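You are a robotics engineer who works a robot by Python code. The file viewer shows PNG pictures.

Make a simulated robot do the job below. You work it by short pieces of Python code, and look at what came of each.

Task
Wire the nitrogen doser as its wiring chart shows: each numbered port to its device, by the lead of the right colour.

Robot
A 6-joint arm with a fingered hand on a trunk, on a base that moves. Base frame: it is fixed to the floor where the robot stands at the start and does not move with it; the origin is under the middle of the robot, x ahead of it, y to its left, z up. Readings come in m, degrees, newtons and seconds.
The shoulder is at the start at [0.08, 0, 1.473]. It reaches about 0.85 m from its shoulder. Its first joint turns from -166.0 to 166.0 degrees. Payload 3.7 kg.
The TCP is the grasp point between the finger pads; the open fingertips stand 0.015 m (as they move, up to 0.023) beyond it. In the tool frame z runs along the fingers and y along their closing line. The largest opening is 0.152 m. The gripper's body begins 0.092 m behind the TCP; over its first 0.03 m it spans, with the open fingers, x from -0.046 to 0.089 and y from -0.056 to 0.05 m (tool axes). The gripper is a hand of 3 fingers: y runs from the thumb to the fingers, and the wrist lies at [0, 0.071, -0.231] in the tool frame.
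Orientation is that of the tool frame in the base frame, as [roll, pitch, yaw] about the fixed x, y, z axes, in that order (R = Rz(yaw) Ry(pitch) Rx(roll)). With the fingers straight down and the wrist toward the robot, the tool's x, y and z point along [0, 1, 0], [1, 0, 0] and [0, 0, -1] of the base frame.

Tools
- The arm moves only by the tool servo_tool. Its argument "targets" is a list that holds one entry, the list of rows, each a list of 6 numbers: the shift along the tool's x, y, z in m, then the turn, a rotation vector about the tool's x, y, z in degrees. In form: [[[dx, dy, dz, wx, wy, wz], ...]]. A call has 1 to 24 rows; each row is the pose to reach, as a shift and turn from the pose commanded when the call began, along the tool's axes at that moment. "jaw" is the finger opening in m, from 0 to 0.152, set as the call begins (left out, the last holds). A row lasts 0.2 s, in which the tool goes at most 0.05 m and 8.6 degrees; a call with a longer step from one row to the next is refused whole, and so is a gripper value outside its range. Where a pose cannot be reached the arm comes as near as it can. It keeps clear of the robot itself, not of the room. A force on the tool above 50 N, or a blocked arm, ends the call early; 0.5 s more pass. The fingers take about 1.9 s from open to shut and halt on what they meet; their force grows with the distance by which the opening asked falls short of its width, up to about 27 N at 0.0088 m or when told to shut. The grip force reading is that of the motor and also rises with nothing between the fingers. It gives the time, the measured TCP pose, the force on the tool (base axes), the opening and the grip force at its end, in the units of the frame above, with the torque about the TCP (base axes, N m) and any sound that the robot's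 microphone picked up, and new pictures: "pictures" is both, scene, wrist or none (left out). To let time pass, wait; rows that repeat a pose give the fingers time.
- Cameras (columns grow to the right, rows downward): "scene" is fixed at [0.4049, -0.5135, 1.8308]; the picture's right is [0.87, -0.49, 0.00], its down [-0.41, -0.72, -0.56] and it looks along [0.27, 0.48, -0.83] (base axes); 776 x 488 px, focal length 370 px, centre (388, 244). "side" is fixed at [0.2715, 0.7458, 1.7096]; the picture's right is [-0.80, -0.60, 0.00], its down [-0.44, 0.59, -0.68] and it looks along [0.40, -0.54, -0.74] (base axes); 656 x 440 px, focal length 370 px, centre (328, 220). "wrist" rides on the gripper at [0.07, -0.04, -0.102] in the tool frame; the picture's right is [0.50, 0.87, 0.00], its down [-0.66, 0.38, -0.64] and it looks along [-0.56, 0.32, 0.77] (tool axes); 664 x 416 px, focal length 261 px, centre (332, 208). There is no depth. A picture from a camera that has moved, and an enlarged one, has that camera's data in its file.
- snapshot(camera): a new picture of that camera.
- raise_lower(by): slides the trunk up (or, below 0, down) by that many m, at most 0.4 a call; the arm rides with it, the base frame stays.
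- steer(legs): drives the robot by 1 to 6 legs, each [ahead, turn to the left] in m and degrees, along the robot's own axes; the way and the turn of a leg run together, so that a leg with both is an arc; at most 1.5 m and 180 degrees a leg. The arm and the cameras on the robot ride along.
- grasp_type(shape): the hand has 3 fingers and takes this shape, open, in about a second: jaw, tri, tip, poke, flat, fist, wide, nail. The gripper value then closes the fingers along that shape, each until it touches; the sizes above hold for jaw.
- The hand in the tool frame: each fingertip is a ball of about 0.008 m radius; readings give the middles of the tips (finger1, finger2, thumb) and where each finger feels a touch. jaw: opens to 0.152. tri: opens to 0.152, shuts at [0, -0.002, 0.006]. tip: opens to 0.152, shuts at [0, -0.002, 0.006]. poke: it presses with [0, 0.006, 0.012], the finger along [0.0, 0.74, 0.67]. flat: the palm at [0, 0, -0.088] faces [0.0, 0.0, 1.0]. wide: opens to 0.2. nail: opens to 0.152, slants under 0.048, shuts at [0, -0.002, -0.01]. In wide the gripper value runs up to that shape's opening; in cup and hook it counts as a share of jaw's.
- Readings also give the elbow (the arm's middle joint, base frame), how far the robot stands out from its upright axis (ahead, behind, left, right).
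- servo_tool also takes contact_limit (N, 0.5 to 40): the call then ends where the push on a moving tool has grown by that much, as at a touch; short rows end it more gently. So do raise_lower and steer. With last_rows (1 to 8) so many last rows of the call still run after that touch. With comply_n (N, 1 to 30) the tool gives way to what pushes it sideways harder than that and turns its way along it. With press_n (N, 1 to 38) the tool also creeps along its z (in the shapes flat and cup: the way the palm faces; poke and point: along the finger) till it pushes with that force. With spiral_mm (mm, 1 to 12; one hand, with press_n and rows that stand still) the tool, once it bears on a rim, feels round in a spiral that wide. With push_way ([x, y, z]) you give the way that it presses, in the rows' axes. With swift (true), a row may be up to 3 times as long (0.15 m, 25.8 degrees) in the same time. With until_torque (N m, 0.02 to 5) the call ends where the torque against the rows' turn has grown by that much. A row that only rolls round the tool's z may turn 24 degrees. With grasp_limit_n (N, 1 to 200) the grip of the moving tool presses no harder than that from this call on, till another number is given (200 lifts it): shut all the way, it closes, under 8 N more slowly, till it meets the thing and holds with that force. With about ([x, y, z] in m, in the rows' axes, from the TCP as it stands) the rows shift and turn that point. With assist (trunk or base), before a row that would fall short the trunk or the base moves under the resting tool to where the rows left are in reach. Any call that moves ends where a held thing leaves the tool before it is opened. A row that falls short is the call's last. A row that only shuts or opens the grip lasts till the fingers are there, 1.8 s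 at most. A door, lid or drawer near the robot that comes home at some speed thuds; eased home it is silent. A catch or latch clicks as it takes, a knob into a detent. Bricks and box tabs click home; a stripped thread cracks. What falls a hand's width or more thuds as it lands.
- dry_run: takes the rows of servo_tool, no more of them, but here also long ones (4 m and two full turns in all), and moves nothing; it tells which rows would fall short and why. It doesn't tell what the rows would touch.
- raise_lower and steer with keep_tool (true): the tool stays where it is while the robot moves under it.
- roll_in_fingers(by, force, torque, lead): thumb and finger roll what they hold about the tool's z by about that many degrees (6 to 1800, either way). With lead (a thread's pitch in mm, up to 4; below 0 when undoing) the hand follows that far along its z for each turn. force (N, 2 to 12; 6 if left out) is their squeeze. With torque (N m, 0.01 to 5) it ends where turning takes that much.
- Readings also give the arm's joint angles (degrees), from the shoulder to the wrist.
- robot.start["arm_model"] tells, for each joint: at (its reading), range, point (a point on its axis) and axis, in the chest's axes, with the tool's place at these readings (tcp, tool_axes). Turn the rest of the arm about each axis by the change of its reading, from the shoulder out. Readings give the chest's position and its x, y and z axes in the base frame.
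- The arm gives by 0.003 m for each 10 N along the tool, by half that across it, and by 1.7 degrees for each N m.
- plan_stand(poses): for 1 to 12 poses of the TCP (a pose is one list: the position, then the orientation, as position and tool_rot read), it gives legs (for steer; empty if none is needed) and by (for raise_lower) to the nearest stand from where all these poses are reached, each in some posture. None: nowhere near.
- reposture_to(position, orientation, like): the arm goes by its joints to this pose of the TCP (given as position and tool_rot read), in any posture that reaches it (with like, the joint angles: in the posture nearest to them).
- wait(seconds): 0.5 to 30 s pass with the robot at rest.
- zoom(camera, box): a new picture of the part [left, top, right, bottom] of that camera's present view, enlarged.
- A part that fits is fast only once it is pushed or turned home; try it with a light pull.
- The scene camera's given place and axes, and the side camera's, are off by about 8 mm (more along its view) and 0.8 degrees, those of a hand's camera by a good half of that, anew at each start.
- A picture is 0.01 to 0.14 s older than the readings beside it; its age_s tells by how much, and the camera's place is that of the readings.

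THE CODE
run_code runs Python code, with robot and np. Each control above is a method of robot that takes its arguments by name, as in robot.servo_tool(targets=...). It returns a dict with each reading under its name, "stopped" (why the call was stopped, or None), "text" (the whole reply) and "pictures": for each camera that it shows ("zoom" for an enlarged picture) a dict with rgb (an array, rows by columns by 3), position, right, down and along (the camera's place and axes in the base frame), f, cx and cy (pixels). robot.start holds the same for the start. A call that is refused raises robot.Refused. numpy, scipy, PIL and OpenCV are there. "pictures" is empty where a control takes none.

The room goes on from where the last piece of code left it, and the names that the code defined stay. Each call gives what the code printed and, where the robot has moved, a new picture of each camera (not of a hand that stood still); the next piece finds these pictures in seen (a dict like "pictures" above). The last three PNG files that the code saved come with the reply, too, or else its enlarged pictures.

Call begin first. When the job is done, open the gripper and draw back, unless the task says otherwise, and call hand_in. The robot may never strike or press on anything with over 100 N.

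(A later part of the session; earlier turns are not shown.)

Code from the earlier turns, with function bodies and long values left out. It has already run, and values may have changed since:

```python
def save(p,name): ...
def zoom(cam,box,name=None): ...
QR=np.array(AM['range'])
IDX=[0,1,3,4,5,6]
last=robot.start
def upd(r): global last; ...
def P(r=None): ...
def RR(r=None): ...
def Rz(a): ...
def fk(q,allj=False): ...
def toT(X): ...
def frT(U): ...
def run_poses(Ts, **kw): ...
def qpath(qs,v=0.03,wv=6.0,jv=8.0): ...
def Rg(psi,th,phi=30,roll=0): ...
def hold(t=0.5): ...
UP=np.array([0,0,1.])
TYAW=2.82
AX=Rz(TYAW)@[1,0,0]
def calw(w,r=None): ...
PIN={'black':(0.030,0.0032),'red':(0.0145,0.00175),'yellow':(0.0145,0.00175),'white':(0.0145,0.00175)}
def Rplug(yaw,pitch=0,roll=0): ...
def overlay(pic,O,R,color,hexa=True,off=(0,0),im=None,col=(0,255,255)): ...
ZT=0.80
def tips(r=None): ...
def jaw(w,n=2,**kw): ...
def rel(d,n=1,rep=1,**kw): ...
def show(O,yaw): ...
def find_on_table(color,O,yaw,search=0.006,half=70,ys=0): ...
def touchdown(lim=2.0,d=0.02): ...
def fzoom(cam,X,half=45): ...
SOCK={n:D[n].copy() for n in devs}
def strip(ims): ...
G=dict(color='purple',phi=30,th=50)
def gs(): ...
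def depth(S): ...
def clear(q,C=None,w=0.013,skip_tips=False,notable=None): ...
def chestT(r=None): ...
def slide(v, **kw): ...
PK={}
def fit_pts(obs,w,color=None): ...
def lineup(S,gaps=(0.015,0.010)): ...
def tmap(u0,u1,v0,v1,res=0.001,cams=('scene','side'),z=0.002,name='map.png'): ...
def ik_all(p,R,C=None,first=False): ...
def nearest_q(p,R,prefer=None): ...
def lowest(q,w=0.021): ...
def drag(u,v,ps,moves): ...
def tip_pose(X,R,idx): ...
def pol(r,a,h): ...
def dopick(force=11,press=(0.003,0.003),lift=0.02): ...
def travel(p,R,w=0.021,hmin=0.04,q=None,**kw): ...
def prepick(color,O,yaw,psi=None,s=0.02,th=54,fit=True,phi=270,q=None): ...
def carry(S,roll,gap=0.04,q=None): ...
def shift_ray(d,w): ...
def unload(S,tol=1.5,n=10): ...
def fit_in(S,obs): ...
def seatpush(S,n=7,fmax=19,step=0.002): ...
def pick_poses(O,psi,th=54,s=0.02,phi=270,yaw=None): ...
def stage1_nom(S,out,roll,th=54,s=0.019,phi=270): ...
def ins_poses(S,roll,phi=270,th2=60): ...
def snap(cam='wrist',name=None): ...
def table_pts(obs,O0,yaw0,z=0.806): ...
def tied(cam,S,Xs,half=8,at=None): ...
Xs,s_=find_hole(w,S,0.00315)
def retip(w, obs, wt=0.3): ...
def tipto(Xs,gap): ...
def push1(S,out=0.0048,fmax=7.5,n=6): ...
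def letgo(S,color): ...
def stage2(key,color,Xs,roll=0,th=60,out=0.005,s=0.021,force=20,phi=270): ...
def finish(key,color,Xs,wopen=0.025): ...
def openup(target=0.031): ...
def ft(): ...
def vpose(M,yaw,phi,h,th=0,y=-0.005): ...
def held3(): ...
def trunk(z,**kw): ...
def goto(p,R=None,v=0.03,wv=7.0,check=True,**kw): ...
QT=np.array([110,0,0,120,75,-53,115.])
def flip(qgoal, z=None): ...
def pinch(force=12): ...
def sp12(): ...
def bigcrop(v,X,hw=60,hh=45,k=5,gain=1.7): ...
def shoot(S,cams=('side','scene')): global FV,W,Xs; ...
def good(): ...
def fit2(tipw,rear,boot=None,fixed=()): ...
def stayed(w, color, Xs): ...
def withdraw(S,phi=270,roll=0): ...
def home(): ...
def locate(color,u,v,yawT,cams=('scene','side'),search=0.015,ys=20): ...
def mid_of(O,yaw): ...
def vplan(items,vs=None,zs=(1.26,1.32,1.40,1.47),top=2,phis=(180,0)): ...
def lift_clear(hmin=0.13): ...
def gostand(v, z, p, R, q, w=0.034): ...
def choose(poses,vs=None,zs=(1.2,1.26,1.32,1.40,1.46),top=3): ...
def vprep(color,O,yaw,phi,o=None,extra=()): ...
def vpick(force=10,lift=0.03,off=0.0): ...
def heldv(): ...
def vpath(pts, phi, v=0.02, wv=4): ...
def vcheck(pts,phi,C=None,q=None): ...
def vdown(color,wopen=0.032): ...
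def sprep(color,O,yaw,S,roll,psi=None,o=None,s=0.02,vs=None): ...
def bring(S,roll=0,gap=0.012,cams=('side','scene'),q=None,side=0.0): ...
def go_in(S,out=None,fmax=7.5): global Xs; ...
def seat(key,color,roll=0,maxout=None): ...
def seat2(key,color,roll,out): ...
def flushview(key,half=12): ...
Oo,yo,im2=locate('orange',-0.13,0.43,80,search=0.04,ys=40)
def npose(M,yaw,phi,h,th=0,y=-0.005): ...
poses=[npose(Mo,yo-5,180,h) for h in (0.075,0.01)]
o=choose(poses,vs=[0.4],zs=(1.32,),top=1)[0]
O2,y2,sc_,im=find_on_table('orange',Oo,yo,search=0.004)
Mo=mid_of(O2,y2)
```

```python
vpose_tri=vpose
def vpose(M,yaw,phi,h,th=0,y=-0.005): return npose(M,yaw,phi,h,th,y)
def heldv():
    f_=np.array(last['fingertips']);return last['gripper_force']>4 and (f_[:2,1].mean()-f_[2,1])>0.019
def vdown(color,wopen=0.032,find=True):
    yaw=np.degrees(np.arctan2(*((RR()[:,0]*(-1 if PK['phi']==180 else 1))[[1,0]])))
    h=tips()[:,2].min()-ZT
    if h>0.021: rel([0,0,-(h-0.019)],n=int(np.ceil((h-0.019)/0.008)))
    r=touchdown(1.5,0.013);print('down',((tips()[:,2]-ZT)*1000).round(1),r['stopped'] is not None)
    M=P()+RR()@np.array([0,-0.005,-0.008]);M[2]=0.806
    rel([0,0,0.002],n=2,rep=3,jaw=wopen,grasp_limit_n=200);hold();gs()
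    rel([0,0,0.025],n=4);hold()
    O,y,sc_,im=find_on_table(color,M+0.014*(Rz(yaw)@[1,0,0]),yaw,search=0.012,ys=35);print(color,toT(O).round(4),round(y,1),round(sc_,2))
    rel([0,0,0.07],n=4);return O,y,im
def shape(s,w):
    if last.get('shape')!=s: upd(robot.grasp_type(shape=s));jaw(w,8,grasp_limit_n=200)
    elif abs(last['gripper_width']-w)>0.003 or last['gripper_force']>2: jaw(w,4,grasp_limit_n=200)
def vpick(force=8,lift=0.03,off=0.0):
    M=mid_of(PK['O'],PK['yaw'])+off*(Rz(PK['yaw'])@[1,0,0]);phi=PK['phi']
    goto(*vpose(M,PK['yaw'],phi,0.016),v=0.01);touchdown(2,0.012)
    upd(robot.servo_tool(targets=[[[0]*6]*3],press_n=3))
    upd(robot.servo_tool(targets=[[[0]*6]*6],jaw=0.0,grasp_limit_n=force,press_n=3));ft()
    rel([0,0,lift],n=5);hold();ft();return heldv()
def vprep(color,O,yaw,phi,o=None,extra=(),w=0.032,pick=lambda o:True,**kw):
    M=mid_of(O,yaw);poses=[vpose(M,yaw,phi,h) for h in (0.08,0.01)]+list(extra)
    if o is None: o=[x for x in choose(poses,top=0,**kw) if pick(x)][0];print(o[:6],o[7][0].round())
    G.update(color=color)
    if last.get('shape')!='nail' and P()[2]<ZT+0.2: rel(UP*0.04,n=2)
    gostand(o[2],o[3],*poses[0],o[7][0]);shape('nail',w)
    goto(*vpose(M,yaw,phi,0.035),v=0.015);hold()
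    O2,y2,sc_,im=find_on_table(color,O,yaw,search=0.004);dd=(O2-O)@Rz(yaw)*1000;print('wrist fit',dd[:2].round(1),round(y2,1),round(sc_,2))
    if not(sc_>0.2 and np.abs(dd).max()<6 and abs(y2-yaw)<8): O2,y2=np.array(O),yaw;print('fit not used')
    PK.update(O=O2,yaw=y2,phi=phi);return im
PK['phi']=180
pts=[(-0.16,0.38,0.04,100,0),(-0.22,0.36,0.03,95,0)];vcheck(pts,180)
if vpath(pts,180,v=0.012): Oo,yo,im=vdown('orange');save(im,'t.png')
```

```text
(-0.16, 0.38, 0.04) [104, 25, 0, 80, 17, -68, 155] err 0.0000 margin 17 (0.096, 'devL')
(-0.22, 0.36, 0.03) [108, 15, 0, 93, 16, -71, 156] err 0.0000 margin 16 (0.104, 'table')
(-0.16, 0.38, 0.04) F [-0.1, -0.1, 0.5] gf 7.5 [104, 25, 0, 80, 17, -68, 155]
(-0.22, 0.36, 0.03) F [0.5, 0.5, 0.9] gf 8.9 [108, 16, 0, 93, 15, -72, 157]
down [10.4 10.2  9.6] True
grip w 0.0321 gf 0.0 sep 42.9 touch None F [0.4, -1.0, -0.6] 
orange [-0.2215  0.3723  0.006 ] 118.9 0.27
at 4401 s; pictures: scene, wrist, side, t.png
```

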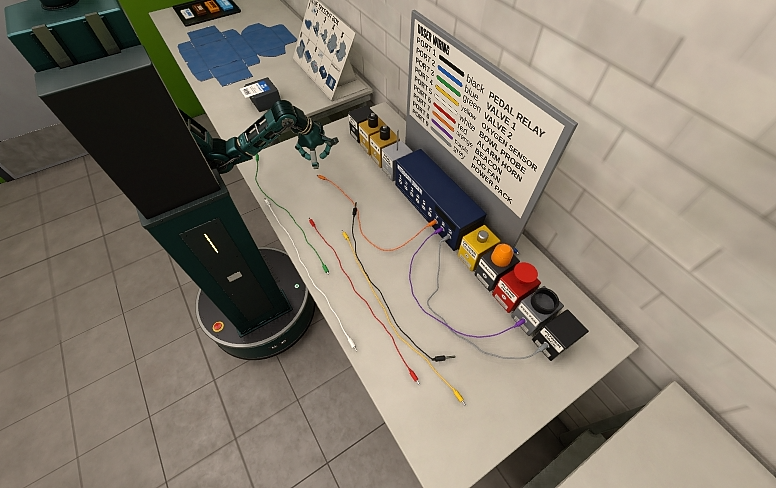

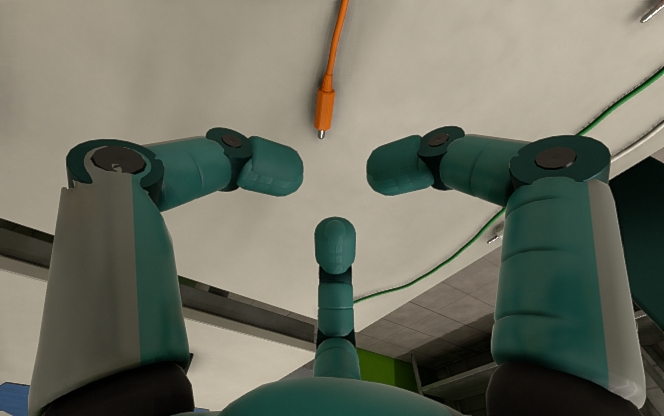

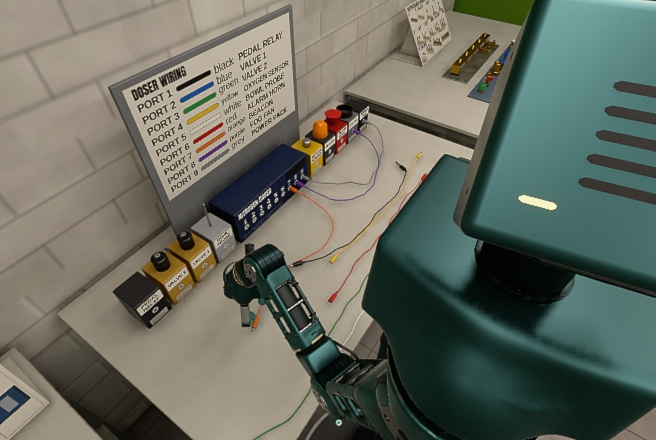

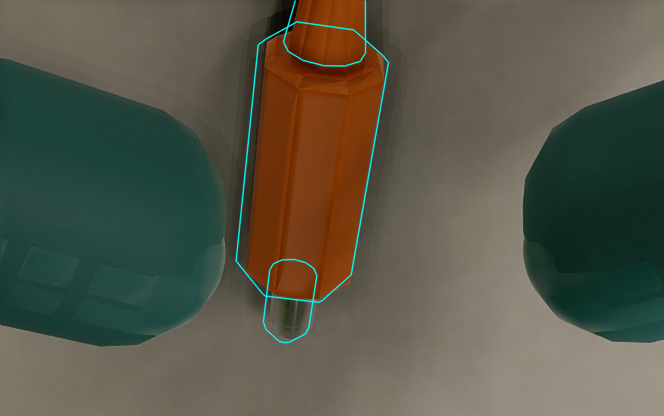

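```python
save(fzoom('scene',frT([-0.19,0.15,0]),25)['rgb'],'t.png')
Mo=mid_of(Oo,yo)
for dy in (0,-12):
    o=choose([vpose(Mo,yo+dy,180,h) for h in (0.08,0.01)],vs=np.arange(-0.25,0.16,0.05),zs=(1.26,1.32,1.38),top=0)
    for x in [x for x in o if x[7][0][6]<0][:3]: print(dy,x[:6],x[7][0].round(),x[7][1].round())
```

```text
0 (np.float64(11.9), np.float64(-0.661), np.float64(-0.15), 1.26, 14, 0.1755) [  43.   50.    0.   54.  -14.  -67. -158.] [  43.   51.    0.   38.  -17.  -52. -154.]
0 (np.float64(8.8), np.float64(-0.661), np.float64(-0.1), 1.32, 10, 0.1755) [  47.   41.    0.   61.  -12.  -63. -162.] [  47.   42.    0.   42.  -15.  -47. -157.]
0 (np.float64(6.4), np.float64(-0.661), np.float64(-0.1), 1.26, 8, 0.1533) [  47.   43.    0.   70.  -11.  -74. -164.] [  47.   40.    0.   59.  -12.  -61. -161.]
-12 (np.float64(21.4), np.float64(-0.661), np.float64(-0.1), 1.32, 23, 0.1755) [  45.   42.    0.   58.  -21.  -65. -147.] [  45.   44.    0.   38.  -25.  -49. -139.]
-12 (np.float64(19.3), np.float64(-0.661), np.float64(-0.1), 1.26, 21, 0.1599) [  45.   44.    0.   67.  -19.  -76. -151.] [  45.   42.    0.   56.  -21.  -64. -146.]
-12 (np.float64(17.7), np.float64(-0.661), np.float64(-0.05), 1.38, 19, 0.1755) [  50.   34.    0.   60.  -19.  -58. -149.] [  50.   39.    0.   34.  -26.  -39. -139.]
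at 4401 s; pictures: t.png
```

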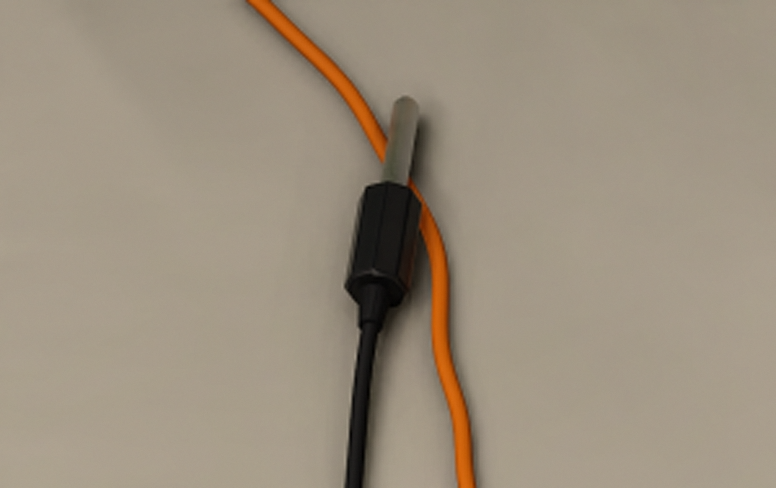

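```python
o=choose([vpose(Mo,yo-8,180,h) for h in (0.08,0.01)],vs=[-0.1],zs=(1.32,),top=0)[0];print(o[7][0].round())
im=vprep('orange',Oo,yo,180,o=o);save(im,'t.png');PK['yaw']-=5
print(vpick(),last['joint angles'])
trunk(1.42)
pts=[(-0.13,0.30,0.16,70,10),(-0.12,0.22,0.26,30,20),(-0.15,-0.0,0.30,0,25)];vcheck(pts,180)
```

```text
[  46.   41.    0.   59.  -18.  -65. -152.]
base [-0.668 -0.09  89.28 ] 
wrist fit [0.6 0.3] 118.9 0.53
w 0.0159 gf 8.1 F [1.8, 0.4, 2.8] touch [1, 1, 1] [[10.2, 5.7, -12.4], [-12.5, 7.2, -10.7], [0.1, -16.7, -10.8]] h [9.9 8.2 8.3]
w 0.0158 gf 8.2 F [0.6, 0.1, 0.0] touch [1, 1, 1] [[10.1, 5.9, -10.4], [-12.5, 7.2, -10.7], [0.1, -16.7, -10.8]] h [37.6 37.9 38. ]
True [47.1, 39.9, 0.0, 52.8, -15.7, -55.5, -155.1]
(-0.13, 0.3, 0.16) [56, 49, 0, 40, -31, -59, -114] err 0.0000 margin 38 (0.0963, 'devL')
(-0.12, 0.22, 0.26) [59, 43, 0, 71, -40, -93, -93] err 0.0000 margin 22 (0.1673, 'doser')
(-0.15, -0.0, 0.3) [78, 32, 0, 100, -47, -109, -95] err 0.0000 margin 6 (0.2224, 'chart')
at 4430 s; pictures: scene, wrist, side, t.png
```

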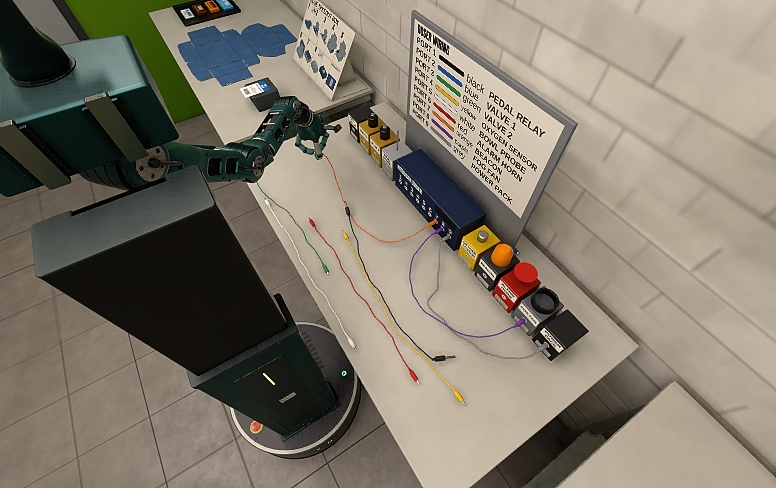

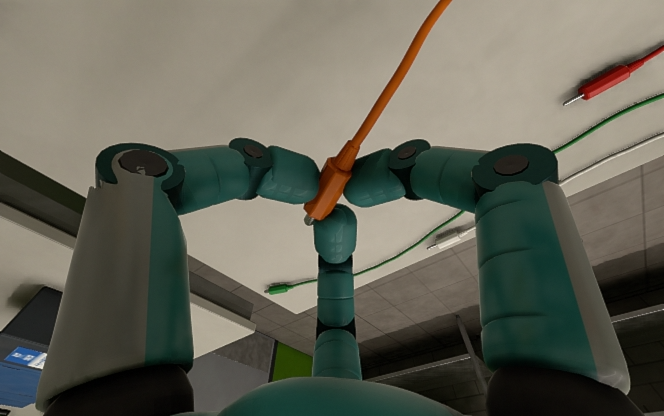

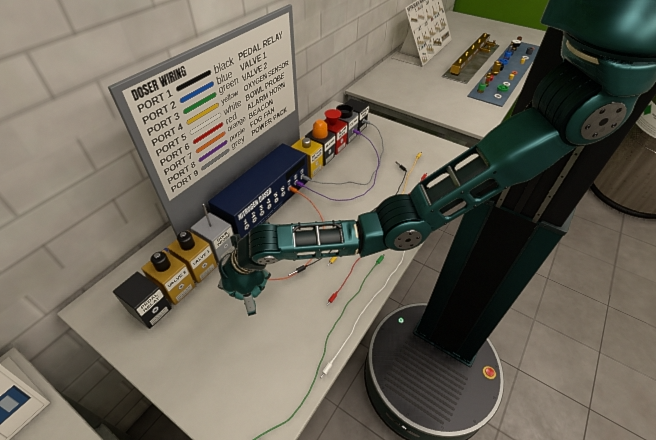

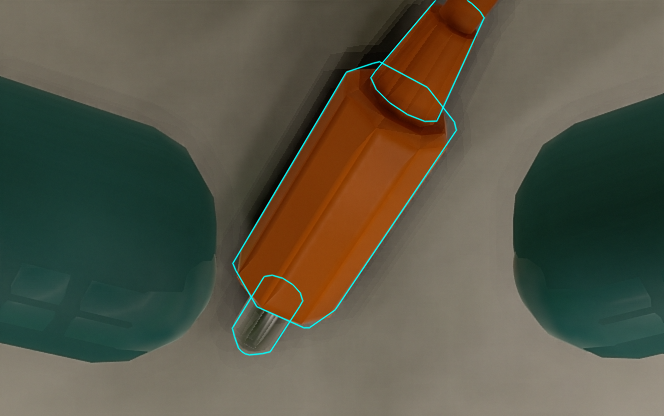

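```python
pts=[(-0.115,0.34,0.17,70,15),(-0.11,0.26,0.26,40,25)];vcheck(pts,180);print(vpath(pts,180,v=0.015));ft()
```

```text
(-0.115, 0.34, 0.17) [54, 61, 0, 13, -36, -45, -101] err 0.0008 margin 11 (0.0854, 'valve1top')
(-0.11, 0.26, 0.26) [56, 97, 0, 2, -47, -60, -63] err 0.3428 margin 0 (0.0768, 'chart')
(-0.115, 0.34, 0.17) F [0.2, 0.6, -0.1] gf 7.8 [54, 58, 0, 21, -33, -48, -104]
(-0.11, 0.26, 0.26) F [-0.7, -0.4, 0.2] gf 7.8 [57, 42, 0, 70, -36, -84, -94]
True
w 0.0157 gf 7.8 F [-0.7, -0.4, 0.2] touch [1, 1, 1] [[10.1, 5.9, -10.4], [-12.5, 7.2, -10.7], [0.1, -16.7, -10.8]] h [255.1 264.9 259.6]
at 4434 s; pictures: scene, wrist, side
```

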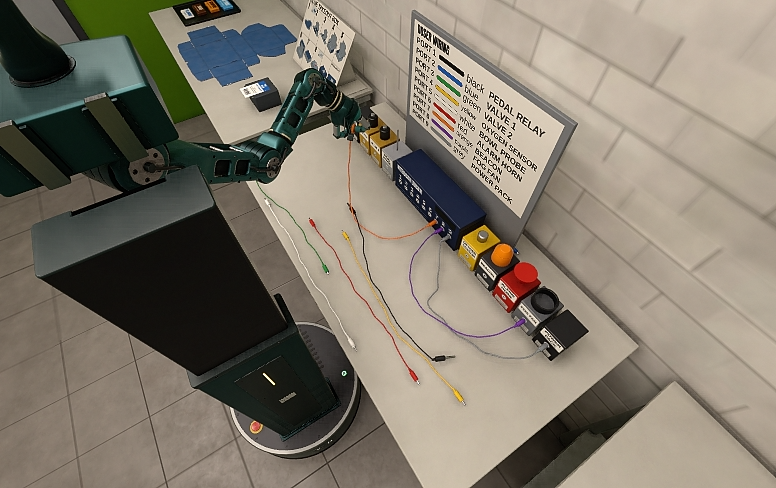

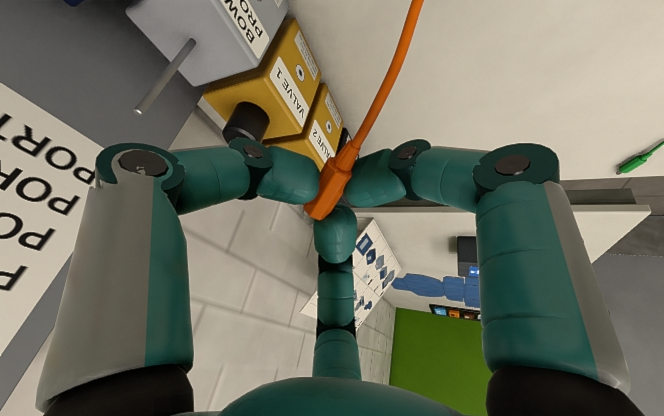

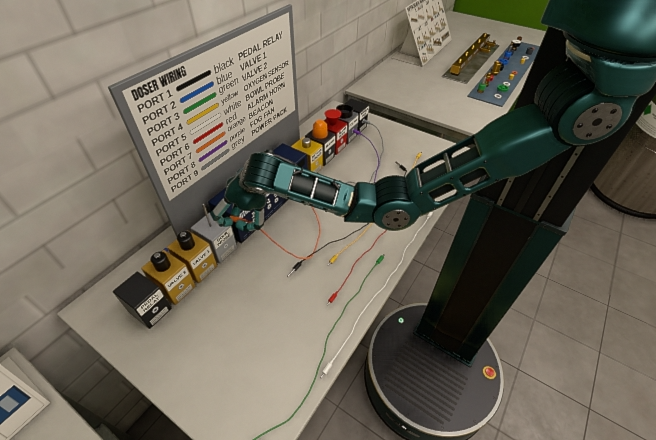

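```python
trunk(1.47)
pts=[(-0.14,0.08,0.34,10,30),(-0.18,-0.2,0.32,0,25)];vcheck(pts,180);ok=vpath(pts,180,v=0.018);ft()
if ok and last['gripper_force']>7: slide(-0.21);ft()
print(toT(P()))
```

```text
(-0.14, 0.08, 0.34) [69, 30, 0, 99, -45, -102, -90] err 0.0000 margin 13 (0.2225, 'chart')
(-0.18, -0.2, 0.32) [106, 27, 0, 103, -32, -93, -110] err 0.0000 margin 22 (0.2524, 'chart')
(-0.14, 0.08, 0.34) F [-1.2, -1.0, 0.8] gf 7.9 [69, 30, 0, 99, -46, -102, -90]
(-0.18, -0.2, 0.32) F [0.4, -0.5, -1.2] gf 8.0 [105, 27, 0, 102, -32, -93, -110]
w 0.0159 gf 8.0 F [0.4, -0.5, -1.2] touch [1, 1, 1] [[10.1, 5.9, -10.4], [-11.6, 6.5, -11.4], [0.1, -16.7, -10.8]] h [315.  325.  319.5]
base [-0.665 -0.207 91.08 ] 
w 0.0158 gf 8.4 F [-0.2, -0.6, -1.1] touch [1, 1, 1] [[10.1, 5.9, -10.4], [-11.6, 6.5, -11.4], [0.1, -16.7, -10.8]] h [315.7 325.7 320.2]
[-0.1693 -0.2944  0.3105]
at 4445 s; pictures: scene, wrist, side
```

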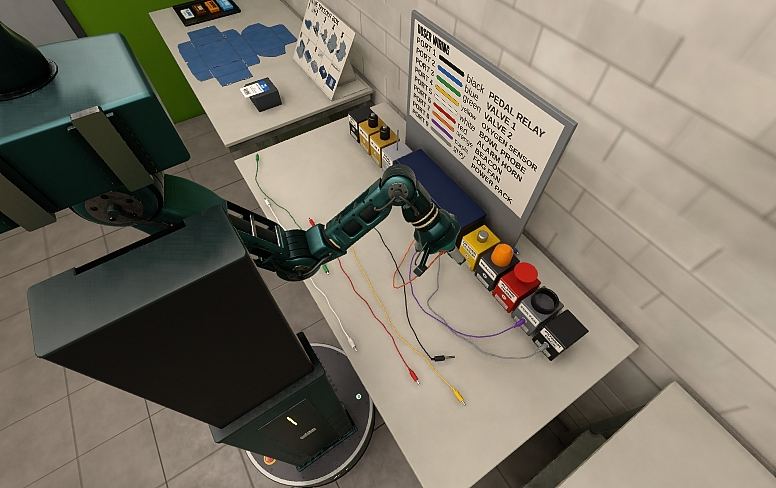

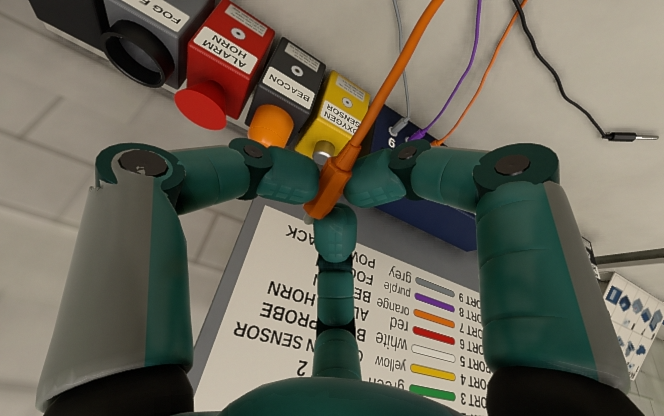

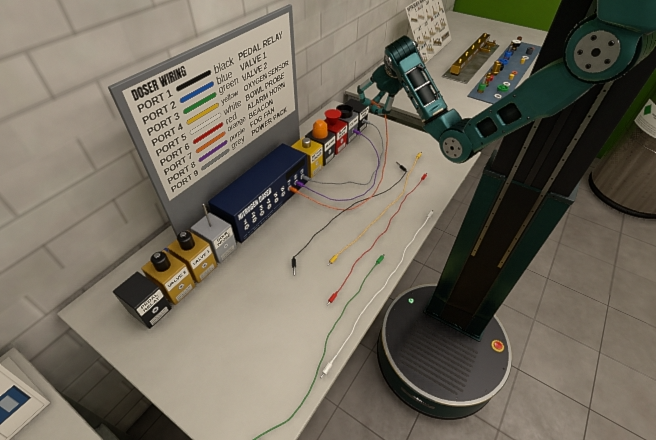

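```python
save(zoom('scene',[365,245,445,315])['rgb'],'v0.png');save(zoom('side',[315,180,395,230])['rgb'],'v1.png')
```

```text
at 4445 s; pictures: v0.png, v1.png
```

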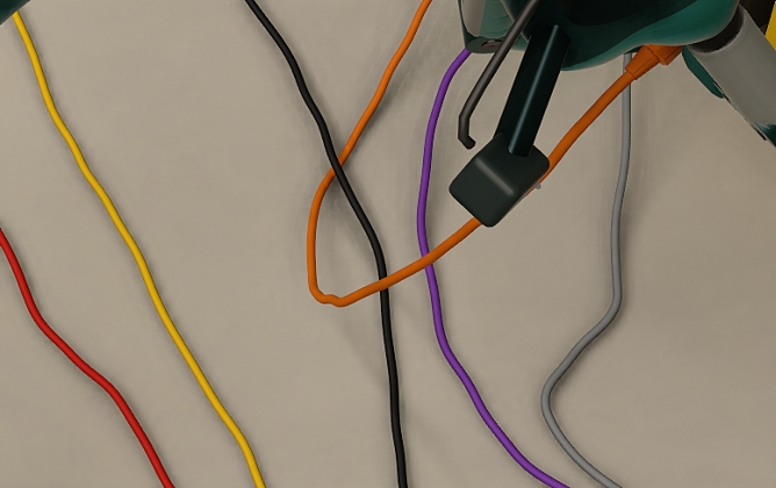

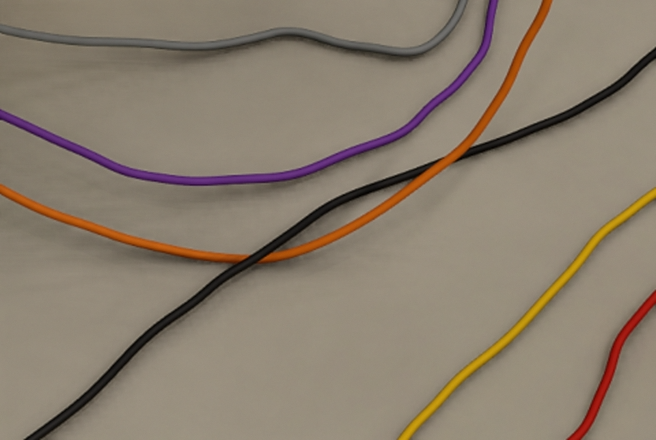

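```python
pts=[(-0.24,-0.335,0.22,0,15)];vcheck(pts,180);ok=vpath(pts,180)
if ok:
    trunk(1.30);pts=[(-0.22,-0.33,0.05,0,12),(-0.15,-0.325,0.035,0,12),(-0.085,-0.32,0.025,0,15)];vcheck(pts,180);ok=vpath(pts,180,v=0.012)
if ok: O,y,im=vdown('orange');save(im,'t.png')
```

```text
(-0.24, -0.335, 0.22) [111, 18, 0, 96, -32, -86, -110] err 0.0000 margin 29 (0.222, 'beacontop')
(-0.24, -0.335, 0.22) F [-0.2, 0.0, -0.3] gf 8.1 [110, 18, 0, 96, -33, -86, -110]
(-0.22, -0.33, 0.05) [109, 23, 0, 89, -34, -87, -109] err 0.0000 margin 28 (0.1125, 'table')
(-0.15, -0.325, 0.035) [106, 35, 0, 65, -36, -79, -100] err 0.0000 margin 36 (0.0943, 'devR')
(-0.085, -0.32, 0.025) [104, 50, 0, 32, -40, -64, -85] err 0.0000 margin 30 (0.031, 'devR')
(-0.22, -0.33, 0.05) F [0.2, -0.1, -0.4] gf 7.5 [109, 23, 0, 89, -34, -87, -110]
(-0.15, -0.325, 0.035) F [0.6, 0.6, 0.7] gf 7.8 [106, 35, 0, 64, -36, -79, -100]
(-0.085, -0.32, 0.025) F [-0.3, -0.6, -0.4] gf 8.0 [104, 49, 0, 34, -40, -65, -86]
down [10.  16.6 13. ] True
grip w 0.0316 gf 0.1 sep 41.5 touch [1, 0, 0] F [0.3, 0.1, 0.1] 
orange [-0.0769 -0.3205  0.006 ] 23.4 0.25
at 4462 s; pictures: scene, wrist, side, t.png
```

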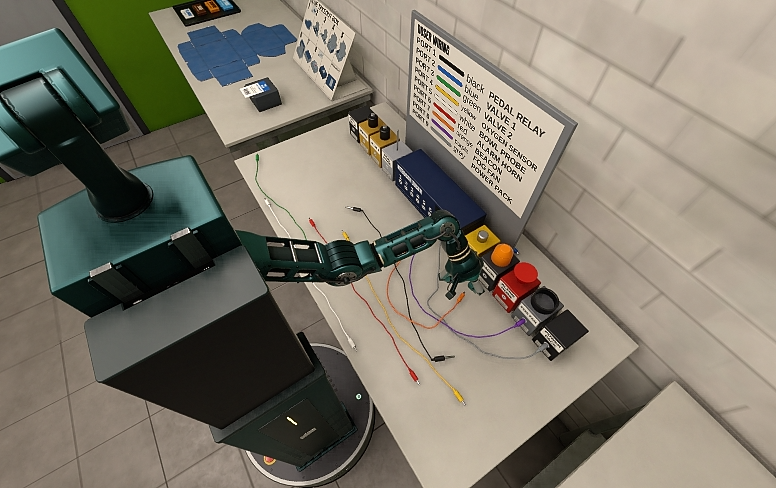

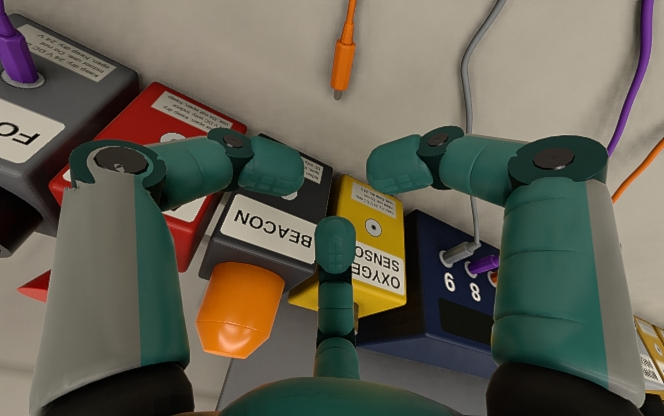

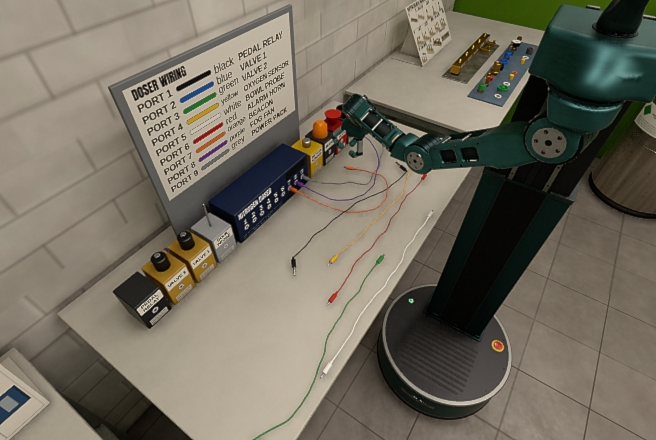

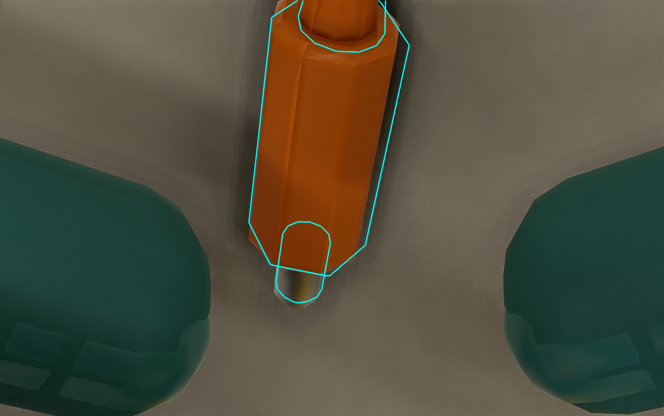

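```python
def to_tri():
    if last.get('shape')!='tri':
        u_,v_,h_=toT(P());d=UP*max(0,0.15-h_)-AX*max(0,u_+0.15)
        if np.linalg.norm(d)>0.005: goto(P()+d,v=0.025)
        shape('tri',0.021)
S=SOCK['beacon'];to_tri()
im=sprep('orange',O,y,S,0);save(im,'t.png')
```

```text
(np.float64(26.3), np.float64(-0.665), np.float64(-0.1), 1.2, 27, 0.0443, 0.0086) [137.  38.  62.  89. -59.  98.] [128.  40.  46. 111. -39.  71.]
(np.float64(20.4), np.float64(-0.665), np.float64(-0.21), 1.2, 20, 0.0443, 0.0086) [127.  24.  86.  78. -50. 113.] [117.  27.  70.  99. -25.  85.]
(np.float64(20.3), np.float64(-0.665), np.float64(-0.21), 1.26, 20, 0.0443, 0.0086) [127.  23.  74.  89. -49.  96.] [117.  29.  54. 125. -31.  56.]
joint miss 53.03467010755586 t: 4474.9
position: [0.8962, -0.3127, 0.9801]
tool_rot: [175.9, -62.3, -16.1]
contact_force: [0.3, 0.8, 0.3]
moment: [0.01, -0.02, 0.01]
gripper_width: 0.0194
gripper_force: 0.0
shape: tri
fingertips: [[0.0159, 0.0092, 0.0057], [-0.0154, 0.0089, 0.0064], [0.0003, -0.0192, 0.0062]]
joint angles: [128
base [-0.663 -0.099 89.88 ] 
DRY: would fall short: row 1, 2, 3, 4, 5, 6, 7, 8, 9, 10, 11, 12 (row 1: the arm would meet the robot's body; short by 0.005 m and 4.0 degrees; no clear posture reaches the last pose from here; it does with the base -0.1 m ahead and 0.0 to the left; it does with the tool turned by [-17.0, -5.0, -24.0] degrees about the base axes; with assist the robot looks for a place from which the rows are in reach)
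fingertips at the last pose, as now bent (base frame): [[0.857, -0.209, 0.87], [0.849, -0.179, 0.87], [0.87, -0.189, 0.892]]
Traceback (most recent call last):
  File "code193", line 7, in <module>
    im=sprep('orange',O,y,S,0);save(im,'t.png')
  File "code169", line 16, in sprep
    gostand(o[2],o[3],*poses[0],o[7][0],w=0.021)
    ~~~~~~~^^^^^^^^^^^^^^^^^^^^^^^^^^^^^^^^^^^^^
  File "code162", line 21, in gostand
    goto(p,R,v=0.02)
    ~~~~^^^^^^^^^^^^
  File "code151", line 13, in goto
    if not dry_ok(t): print('DRY:',t);raise RuntimeError('unreachable')
                                      ^^^^^^^^^^^^^^^^^^^^^^^^^^^^^^^^^
RuntimeError: unreachable
at 4479 s; pictures: scene, wrist, side
```

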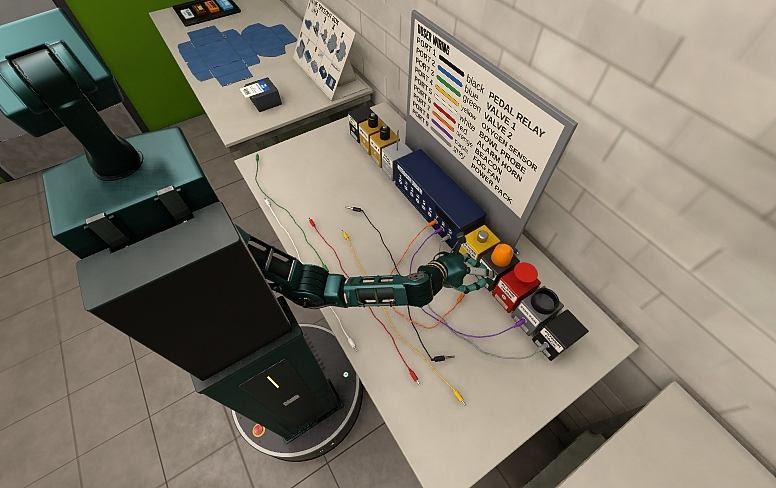

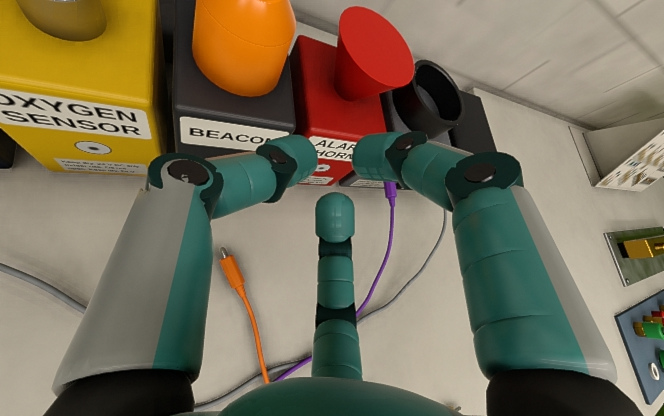

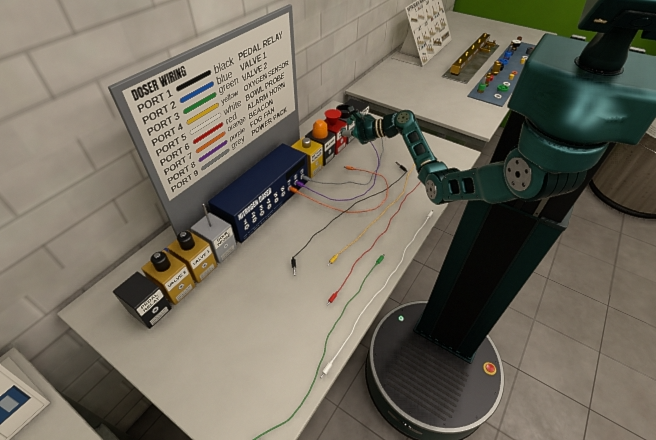

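```python
q=np.array(last['joint angles']); print(q,toT(P()),clear(q,w=0.021),last['contact_force'],last['stopped'],last['chest position'],QR.tolist())
save(fzoom('scene',SOCK['beacon'],50)['rgb'],'t.png')
```

```text
[128.9  37.7   0.   68.   57.9 -68.4  45.4] [-0.0621 -0.3506  0.1591] (0.0595, 'devR', 12) [-0.5, 0.3, -0.3] None [0.2743, 0.0061, 1.2798] [[-164.0, 164.0], [-66.0, 124.0], [0.0, 0.0], [2.0, 147.0], [-164.0, 164.0], [-115.0, 55.0], [-172.0, 172.0]]
at 4479 s; pictures: t.png
```

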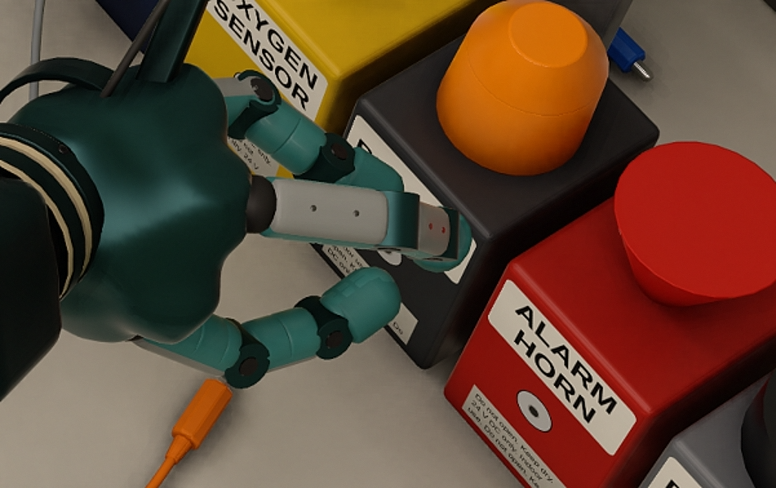

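```python
def margin(q): return float(min(np.min(np.minimum(q[IDX]-QR[IDX,0],QR[IDX,1]-q[IDX])),(127-q[0])*3))
def goq(qs,minclear=0.02,v=0.03,wv=6.0,**kw):
    Q=qpath(qs,v,wv);C=chestT()
    cl=min((clear(q,C,max(0.013,last['gripper_width'])) for q in Q),key=lambda c:c[0])
    if cl[0]<minclear: raise RuntimeError('clearance %s'%(cl,))
    off=P()-(C@fk(np.array(last['joint angles'])))[:3,3]
    Ts=[]
    for k,q in enumerate(Q):
        T=C@fk(q);T[:3,3]+=off*max(0,1-(k+1)/min(len(Q),4));Ts.append(T)
    r=run_poses(Ts,**kw)
    dq=np.abs(np.array(r['joint angles'])-Q[-1]).max()
    if dq>12 and not r['stopped']: raise RuntimeError('joint miss %.0f %s'%(dq,r['joint angles']))
    return r
goq([np.array([118,22,0,100,65,-62,75.]),QT]);print(last['joint angles'],last['chest position'])
im=sprep('orange',O,y,S,0);save(im,'t.png')
```

```text
[110.2, 0.2, 0.0, 120.0, 74.9, -53.3, 115.5] [0.2743, 0.0061, 1.2798]
(np.float64(15.4), np.float64(-0.663), np.float64(-0.7), 1.2, 17, 0.0418, 0.0086) [  55.   23.   88.  -54.  -27. -130.] [  53.   39.   48. -110.  -39.  -72.]
(np.float64(11.1), np.float64(-0.663), np.float64(-0.3), 1.32, 12, 0.0443, 0.0086) [115.  14.  75. -82.  38. -97.] [ 104.   25.   45.  -26.   32. -155.]
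(np.float64(8.2), np.float64(-0.663), np.float64(-0.3), 1.2, 9, 0.0313, 0.0086) [115.  16.  99.  66. -42. 123.] [104.  20.  81.  87. -14.  96.]
base [-0.668 -0.705 89.18 ] 
wrist fit: moved(a,l) [1.2 0.5] yaw 26.0 score 0.37
[54.7, 22.2, 0.0, 77.7, -75.9, -22.1, -106.5]
at 4503 s; pictures: scene, wrist, side, t.png
```

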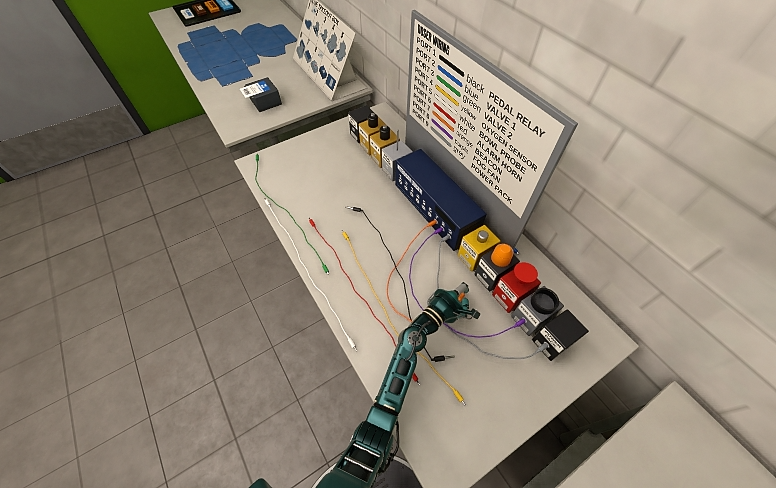

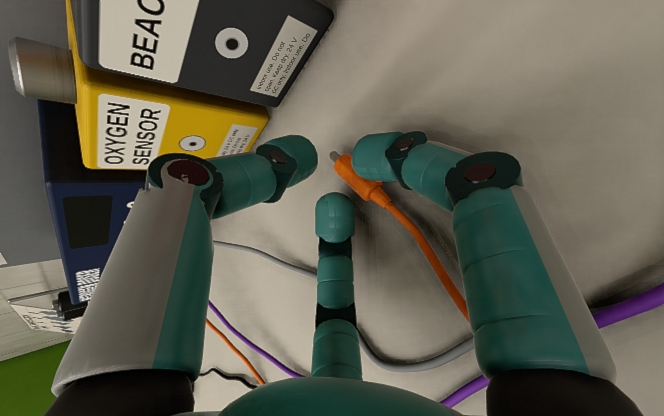

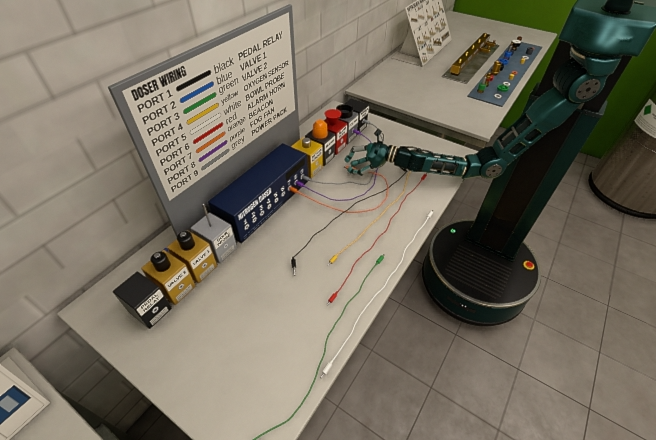

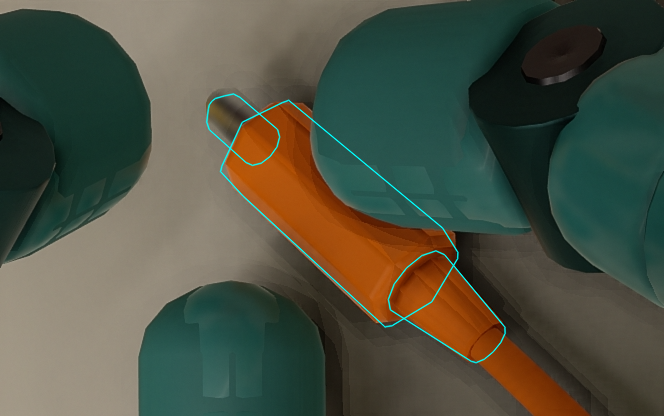

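```python
if pinch(): print(bring(S,0,cams=('side',)),last['joint angles'])
```

```text
w 0.0067 gf 11.8 F [0.6, 0.0, 6.3] touch [1, 1, 1] [[11.5, 6.7, 4.9], [-10.0, 6.9, 6.3], [0.2, -3.6, 2.1]] h [ 9.  8. 19.]
w 0.006 gf 11.7 F [-0.2, 0.0, 0.0] touch [1, 1, 1] [[10.5, 6.7, 5.7], [-10.0, 6.9, 6.3], [-0.2, -1.5, 3.1]] h [25.1 24.5 33.2]
grip w 0.0067 gf 12.1 sep 22.5 touch [1, 1, 1] F [-0.3, 0.1, -1.0] 
grip w 0.0064 gf 12.0 sep 21.8 touch [1, 1, 1] F [0.3, -0.4, -0.1] 
wrist hole 0.96 [-0.  -0.3 -0.7]
side hole score 0.97 [-0.   0.2 -0.5]
nominal tip px [[291.0, 126.0], [420.0, 252.0]]
True [52.0, 37.9, 0.0, 57.2, -90.3, -37.9, -93.1]
at 4515 s; pictures: scene, wrist, side, v0.png, v1.png
```

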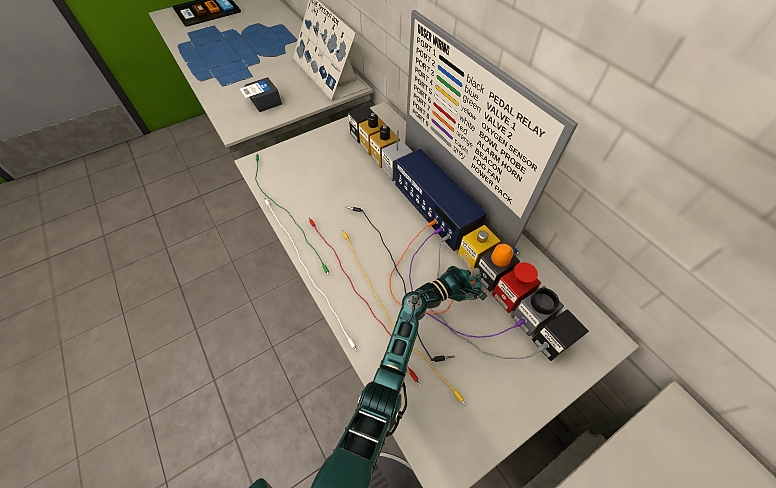

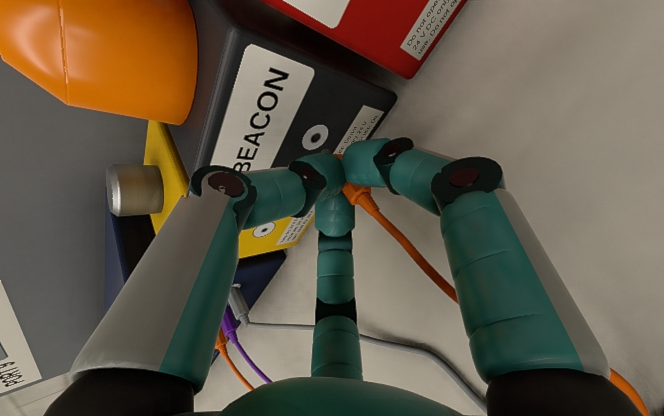

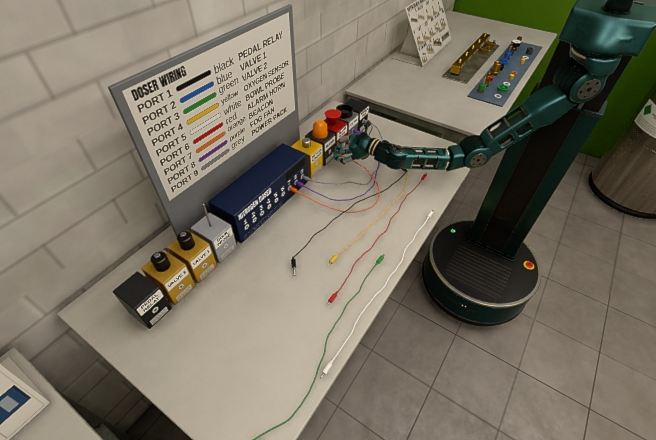

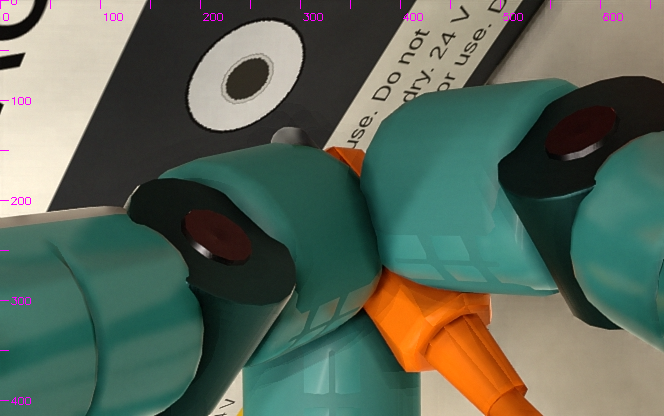

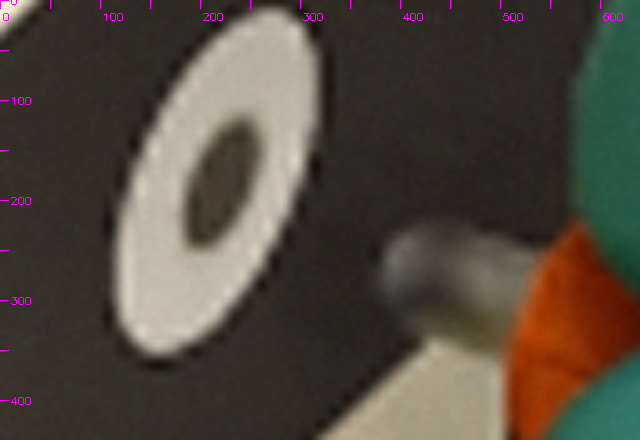

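```python
def seat(key,color,roll=0,maxout=None):
    Lp=PIN[color][0];maxout=maxout or Lp-0.0015
    w=letgo(Xs,color);out,sc_=stayed(w,color,Xs);ims=[overlay(w,Xs-AX*out,Rplug(TYAW),color)];ok=False
    if sc_>0.15 and out<=maxout:
        ok,im=seat2(key,color,roll,min(out,Lp-0.0035));ims.append(im)
    return ok,ims
ov=fit2((281,135),(452,341),(504,402),fixed=[(0,388,266)])
ims=go_in(S)
if -depth(Xs)<0.0058:
    ok,ims2=seat('beacon','orange',0);print(ok);save(strip(ims2),'t2.png')
save(strip([ov]+ims),'t.png')
```

```text
res [ 0.2  0.3 -0.8 -1.5  1.1  1.4  0.4 -0.3 -1.3 -0.   0.3] yaw,pitch [ 5.1 -1.1] lat,up,skew,s [ -0.    4.7   1.  -20.7]
grip w 0.0063 gf 11.9 sep 21.8 touch [1, 1, 1] F [-0.5, -0.2, 0.9] 
aim: hole score 0.96 seen-nominal [ 0.  -0.2 -0.4] gap 6.0 err(l,up) [-0.61 -0.38] axis [ 3.2 -0.1]
aim: hole score 0.96 seen-nominal [ 0.  -0.4  0. ] gap 6.4 err(l,up) [ 0.28 -0.26] axis [ 3.1 -0.1]
front-to-face 9.4 F(a,l,u) [-0.2 -0.2  0. ] w 0.0066 12.4 {} 
front-to-face 6.7 F(a,l,u) [-2.2  0.2  0.6] w 0.0054 12.5 {} 
front-to-face 7.1 F(a,l,u) [-3.5 -0.1  0.6] w 0.0075 11.9 {} 
front-to-face 4.9 F(a,l,u) [-4.2 -0.4 -0.1] w 0.0075 12.6 {} 
front-to-face 4.5 F(a,l,u) [-5.8 -0.4  1.7] w 0.0074 12.0 {} 
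front-to-face 3.2 F(a,l,u) [-7.  -0.7  0.1] w 0.0075 11.5 {} 
grip w 0.0075 gf 11.5 sep 21.6 touch [1, 1, 1] F [-7.0, -1.0, 0.1] 
grip w 0.0073 gf 12.2 sep 21.6 touch [1, 1, 1] F [0.9, 0.8, 0.3] 
grip w 0.0146 gf 0.0 sep 27.7 touch None F [-0.5, 0.2, -0.2] 
grip w 0.0135 gf 0.0 sep 26.1 touch [0, 1, 0] F [-1.2, -0.1, 0.4] 
grip w 0.0219 gf 0.2 sep 32.7 touch None F [0.1, -0.3, 0.9] 
out 6.0 score 0.52
clear (0.0106, 'devR', 12) (109.6, 32.0, 8.5)
grip w 0.0219 gf 0.0 sep 32.7 touch None F [0.2, 0.1, 0.7] 
grip w 0.0105 gf 7.8 sep 24.2 touch [1, 1, 1] F [1.8, 0.1, 1.6] 
grip w 0.0105 gf 19.8 sep 21.0 touch [1, 1, 1] F [1.9, -0.1, 0.5] 
[[-29.6, -10.0, -3.5], [-29.3, 11.0, -4.0], [-21.2, 0.4, 11.7]]
[-27.5   1.1   0.6] F [0.6 0.2 2. ] w 0.0104 20.1 [1, 1, 1] [] 
[-27.9   0.8   0.9] F [-4.9 -1.2  1.9] w 0.0112 20.3 [1, 1, 1] [] 
[-26.3   1.    0.1] F [-9.4 -0.7  0.9] w 0.0112 19.5 [1, 1, 1] [] 
[-25.7   1.1   0.7] F [-11.3  -1.5   1.3] w 0.0113 19.6 [1, 1, 1] [] 
[-22.7   1.4   1. ] F [-9.3 -0.9  2.1] w 0.0115 20.2 [1, 1, 1] ['heard: snap'] 
press [-22.2   1.7   1.3] [-10.3  -1.2   3. ] []
pull [-22.5   1.2   3.2] [2.  1.8 2.4]
grip w 0.0276 gf 0.1 sep 36.2 touch None F [0.0, 0.2, 0.0] 
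True
at 4550 s; pictures: scene, wrist, side, t2.png, t.png
```

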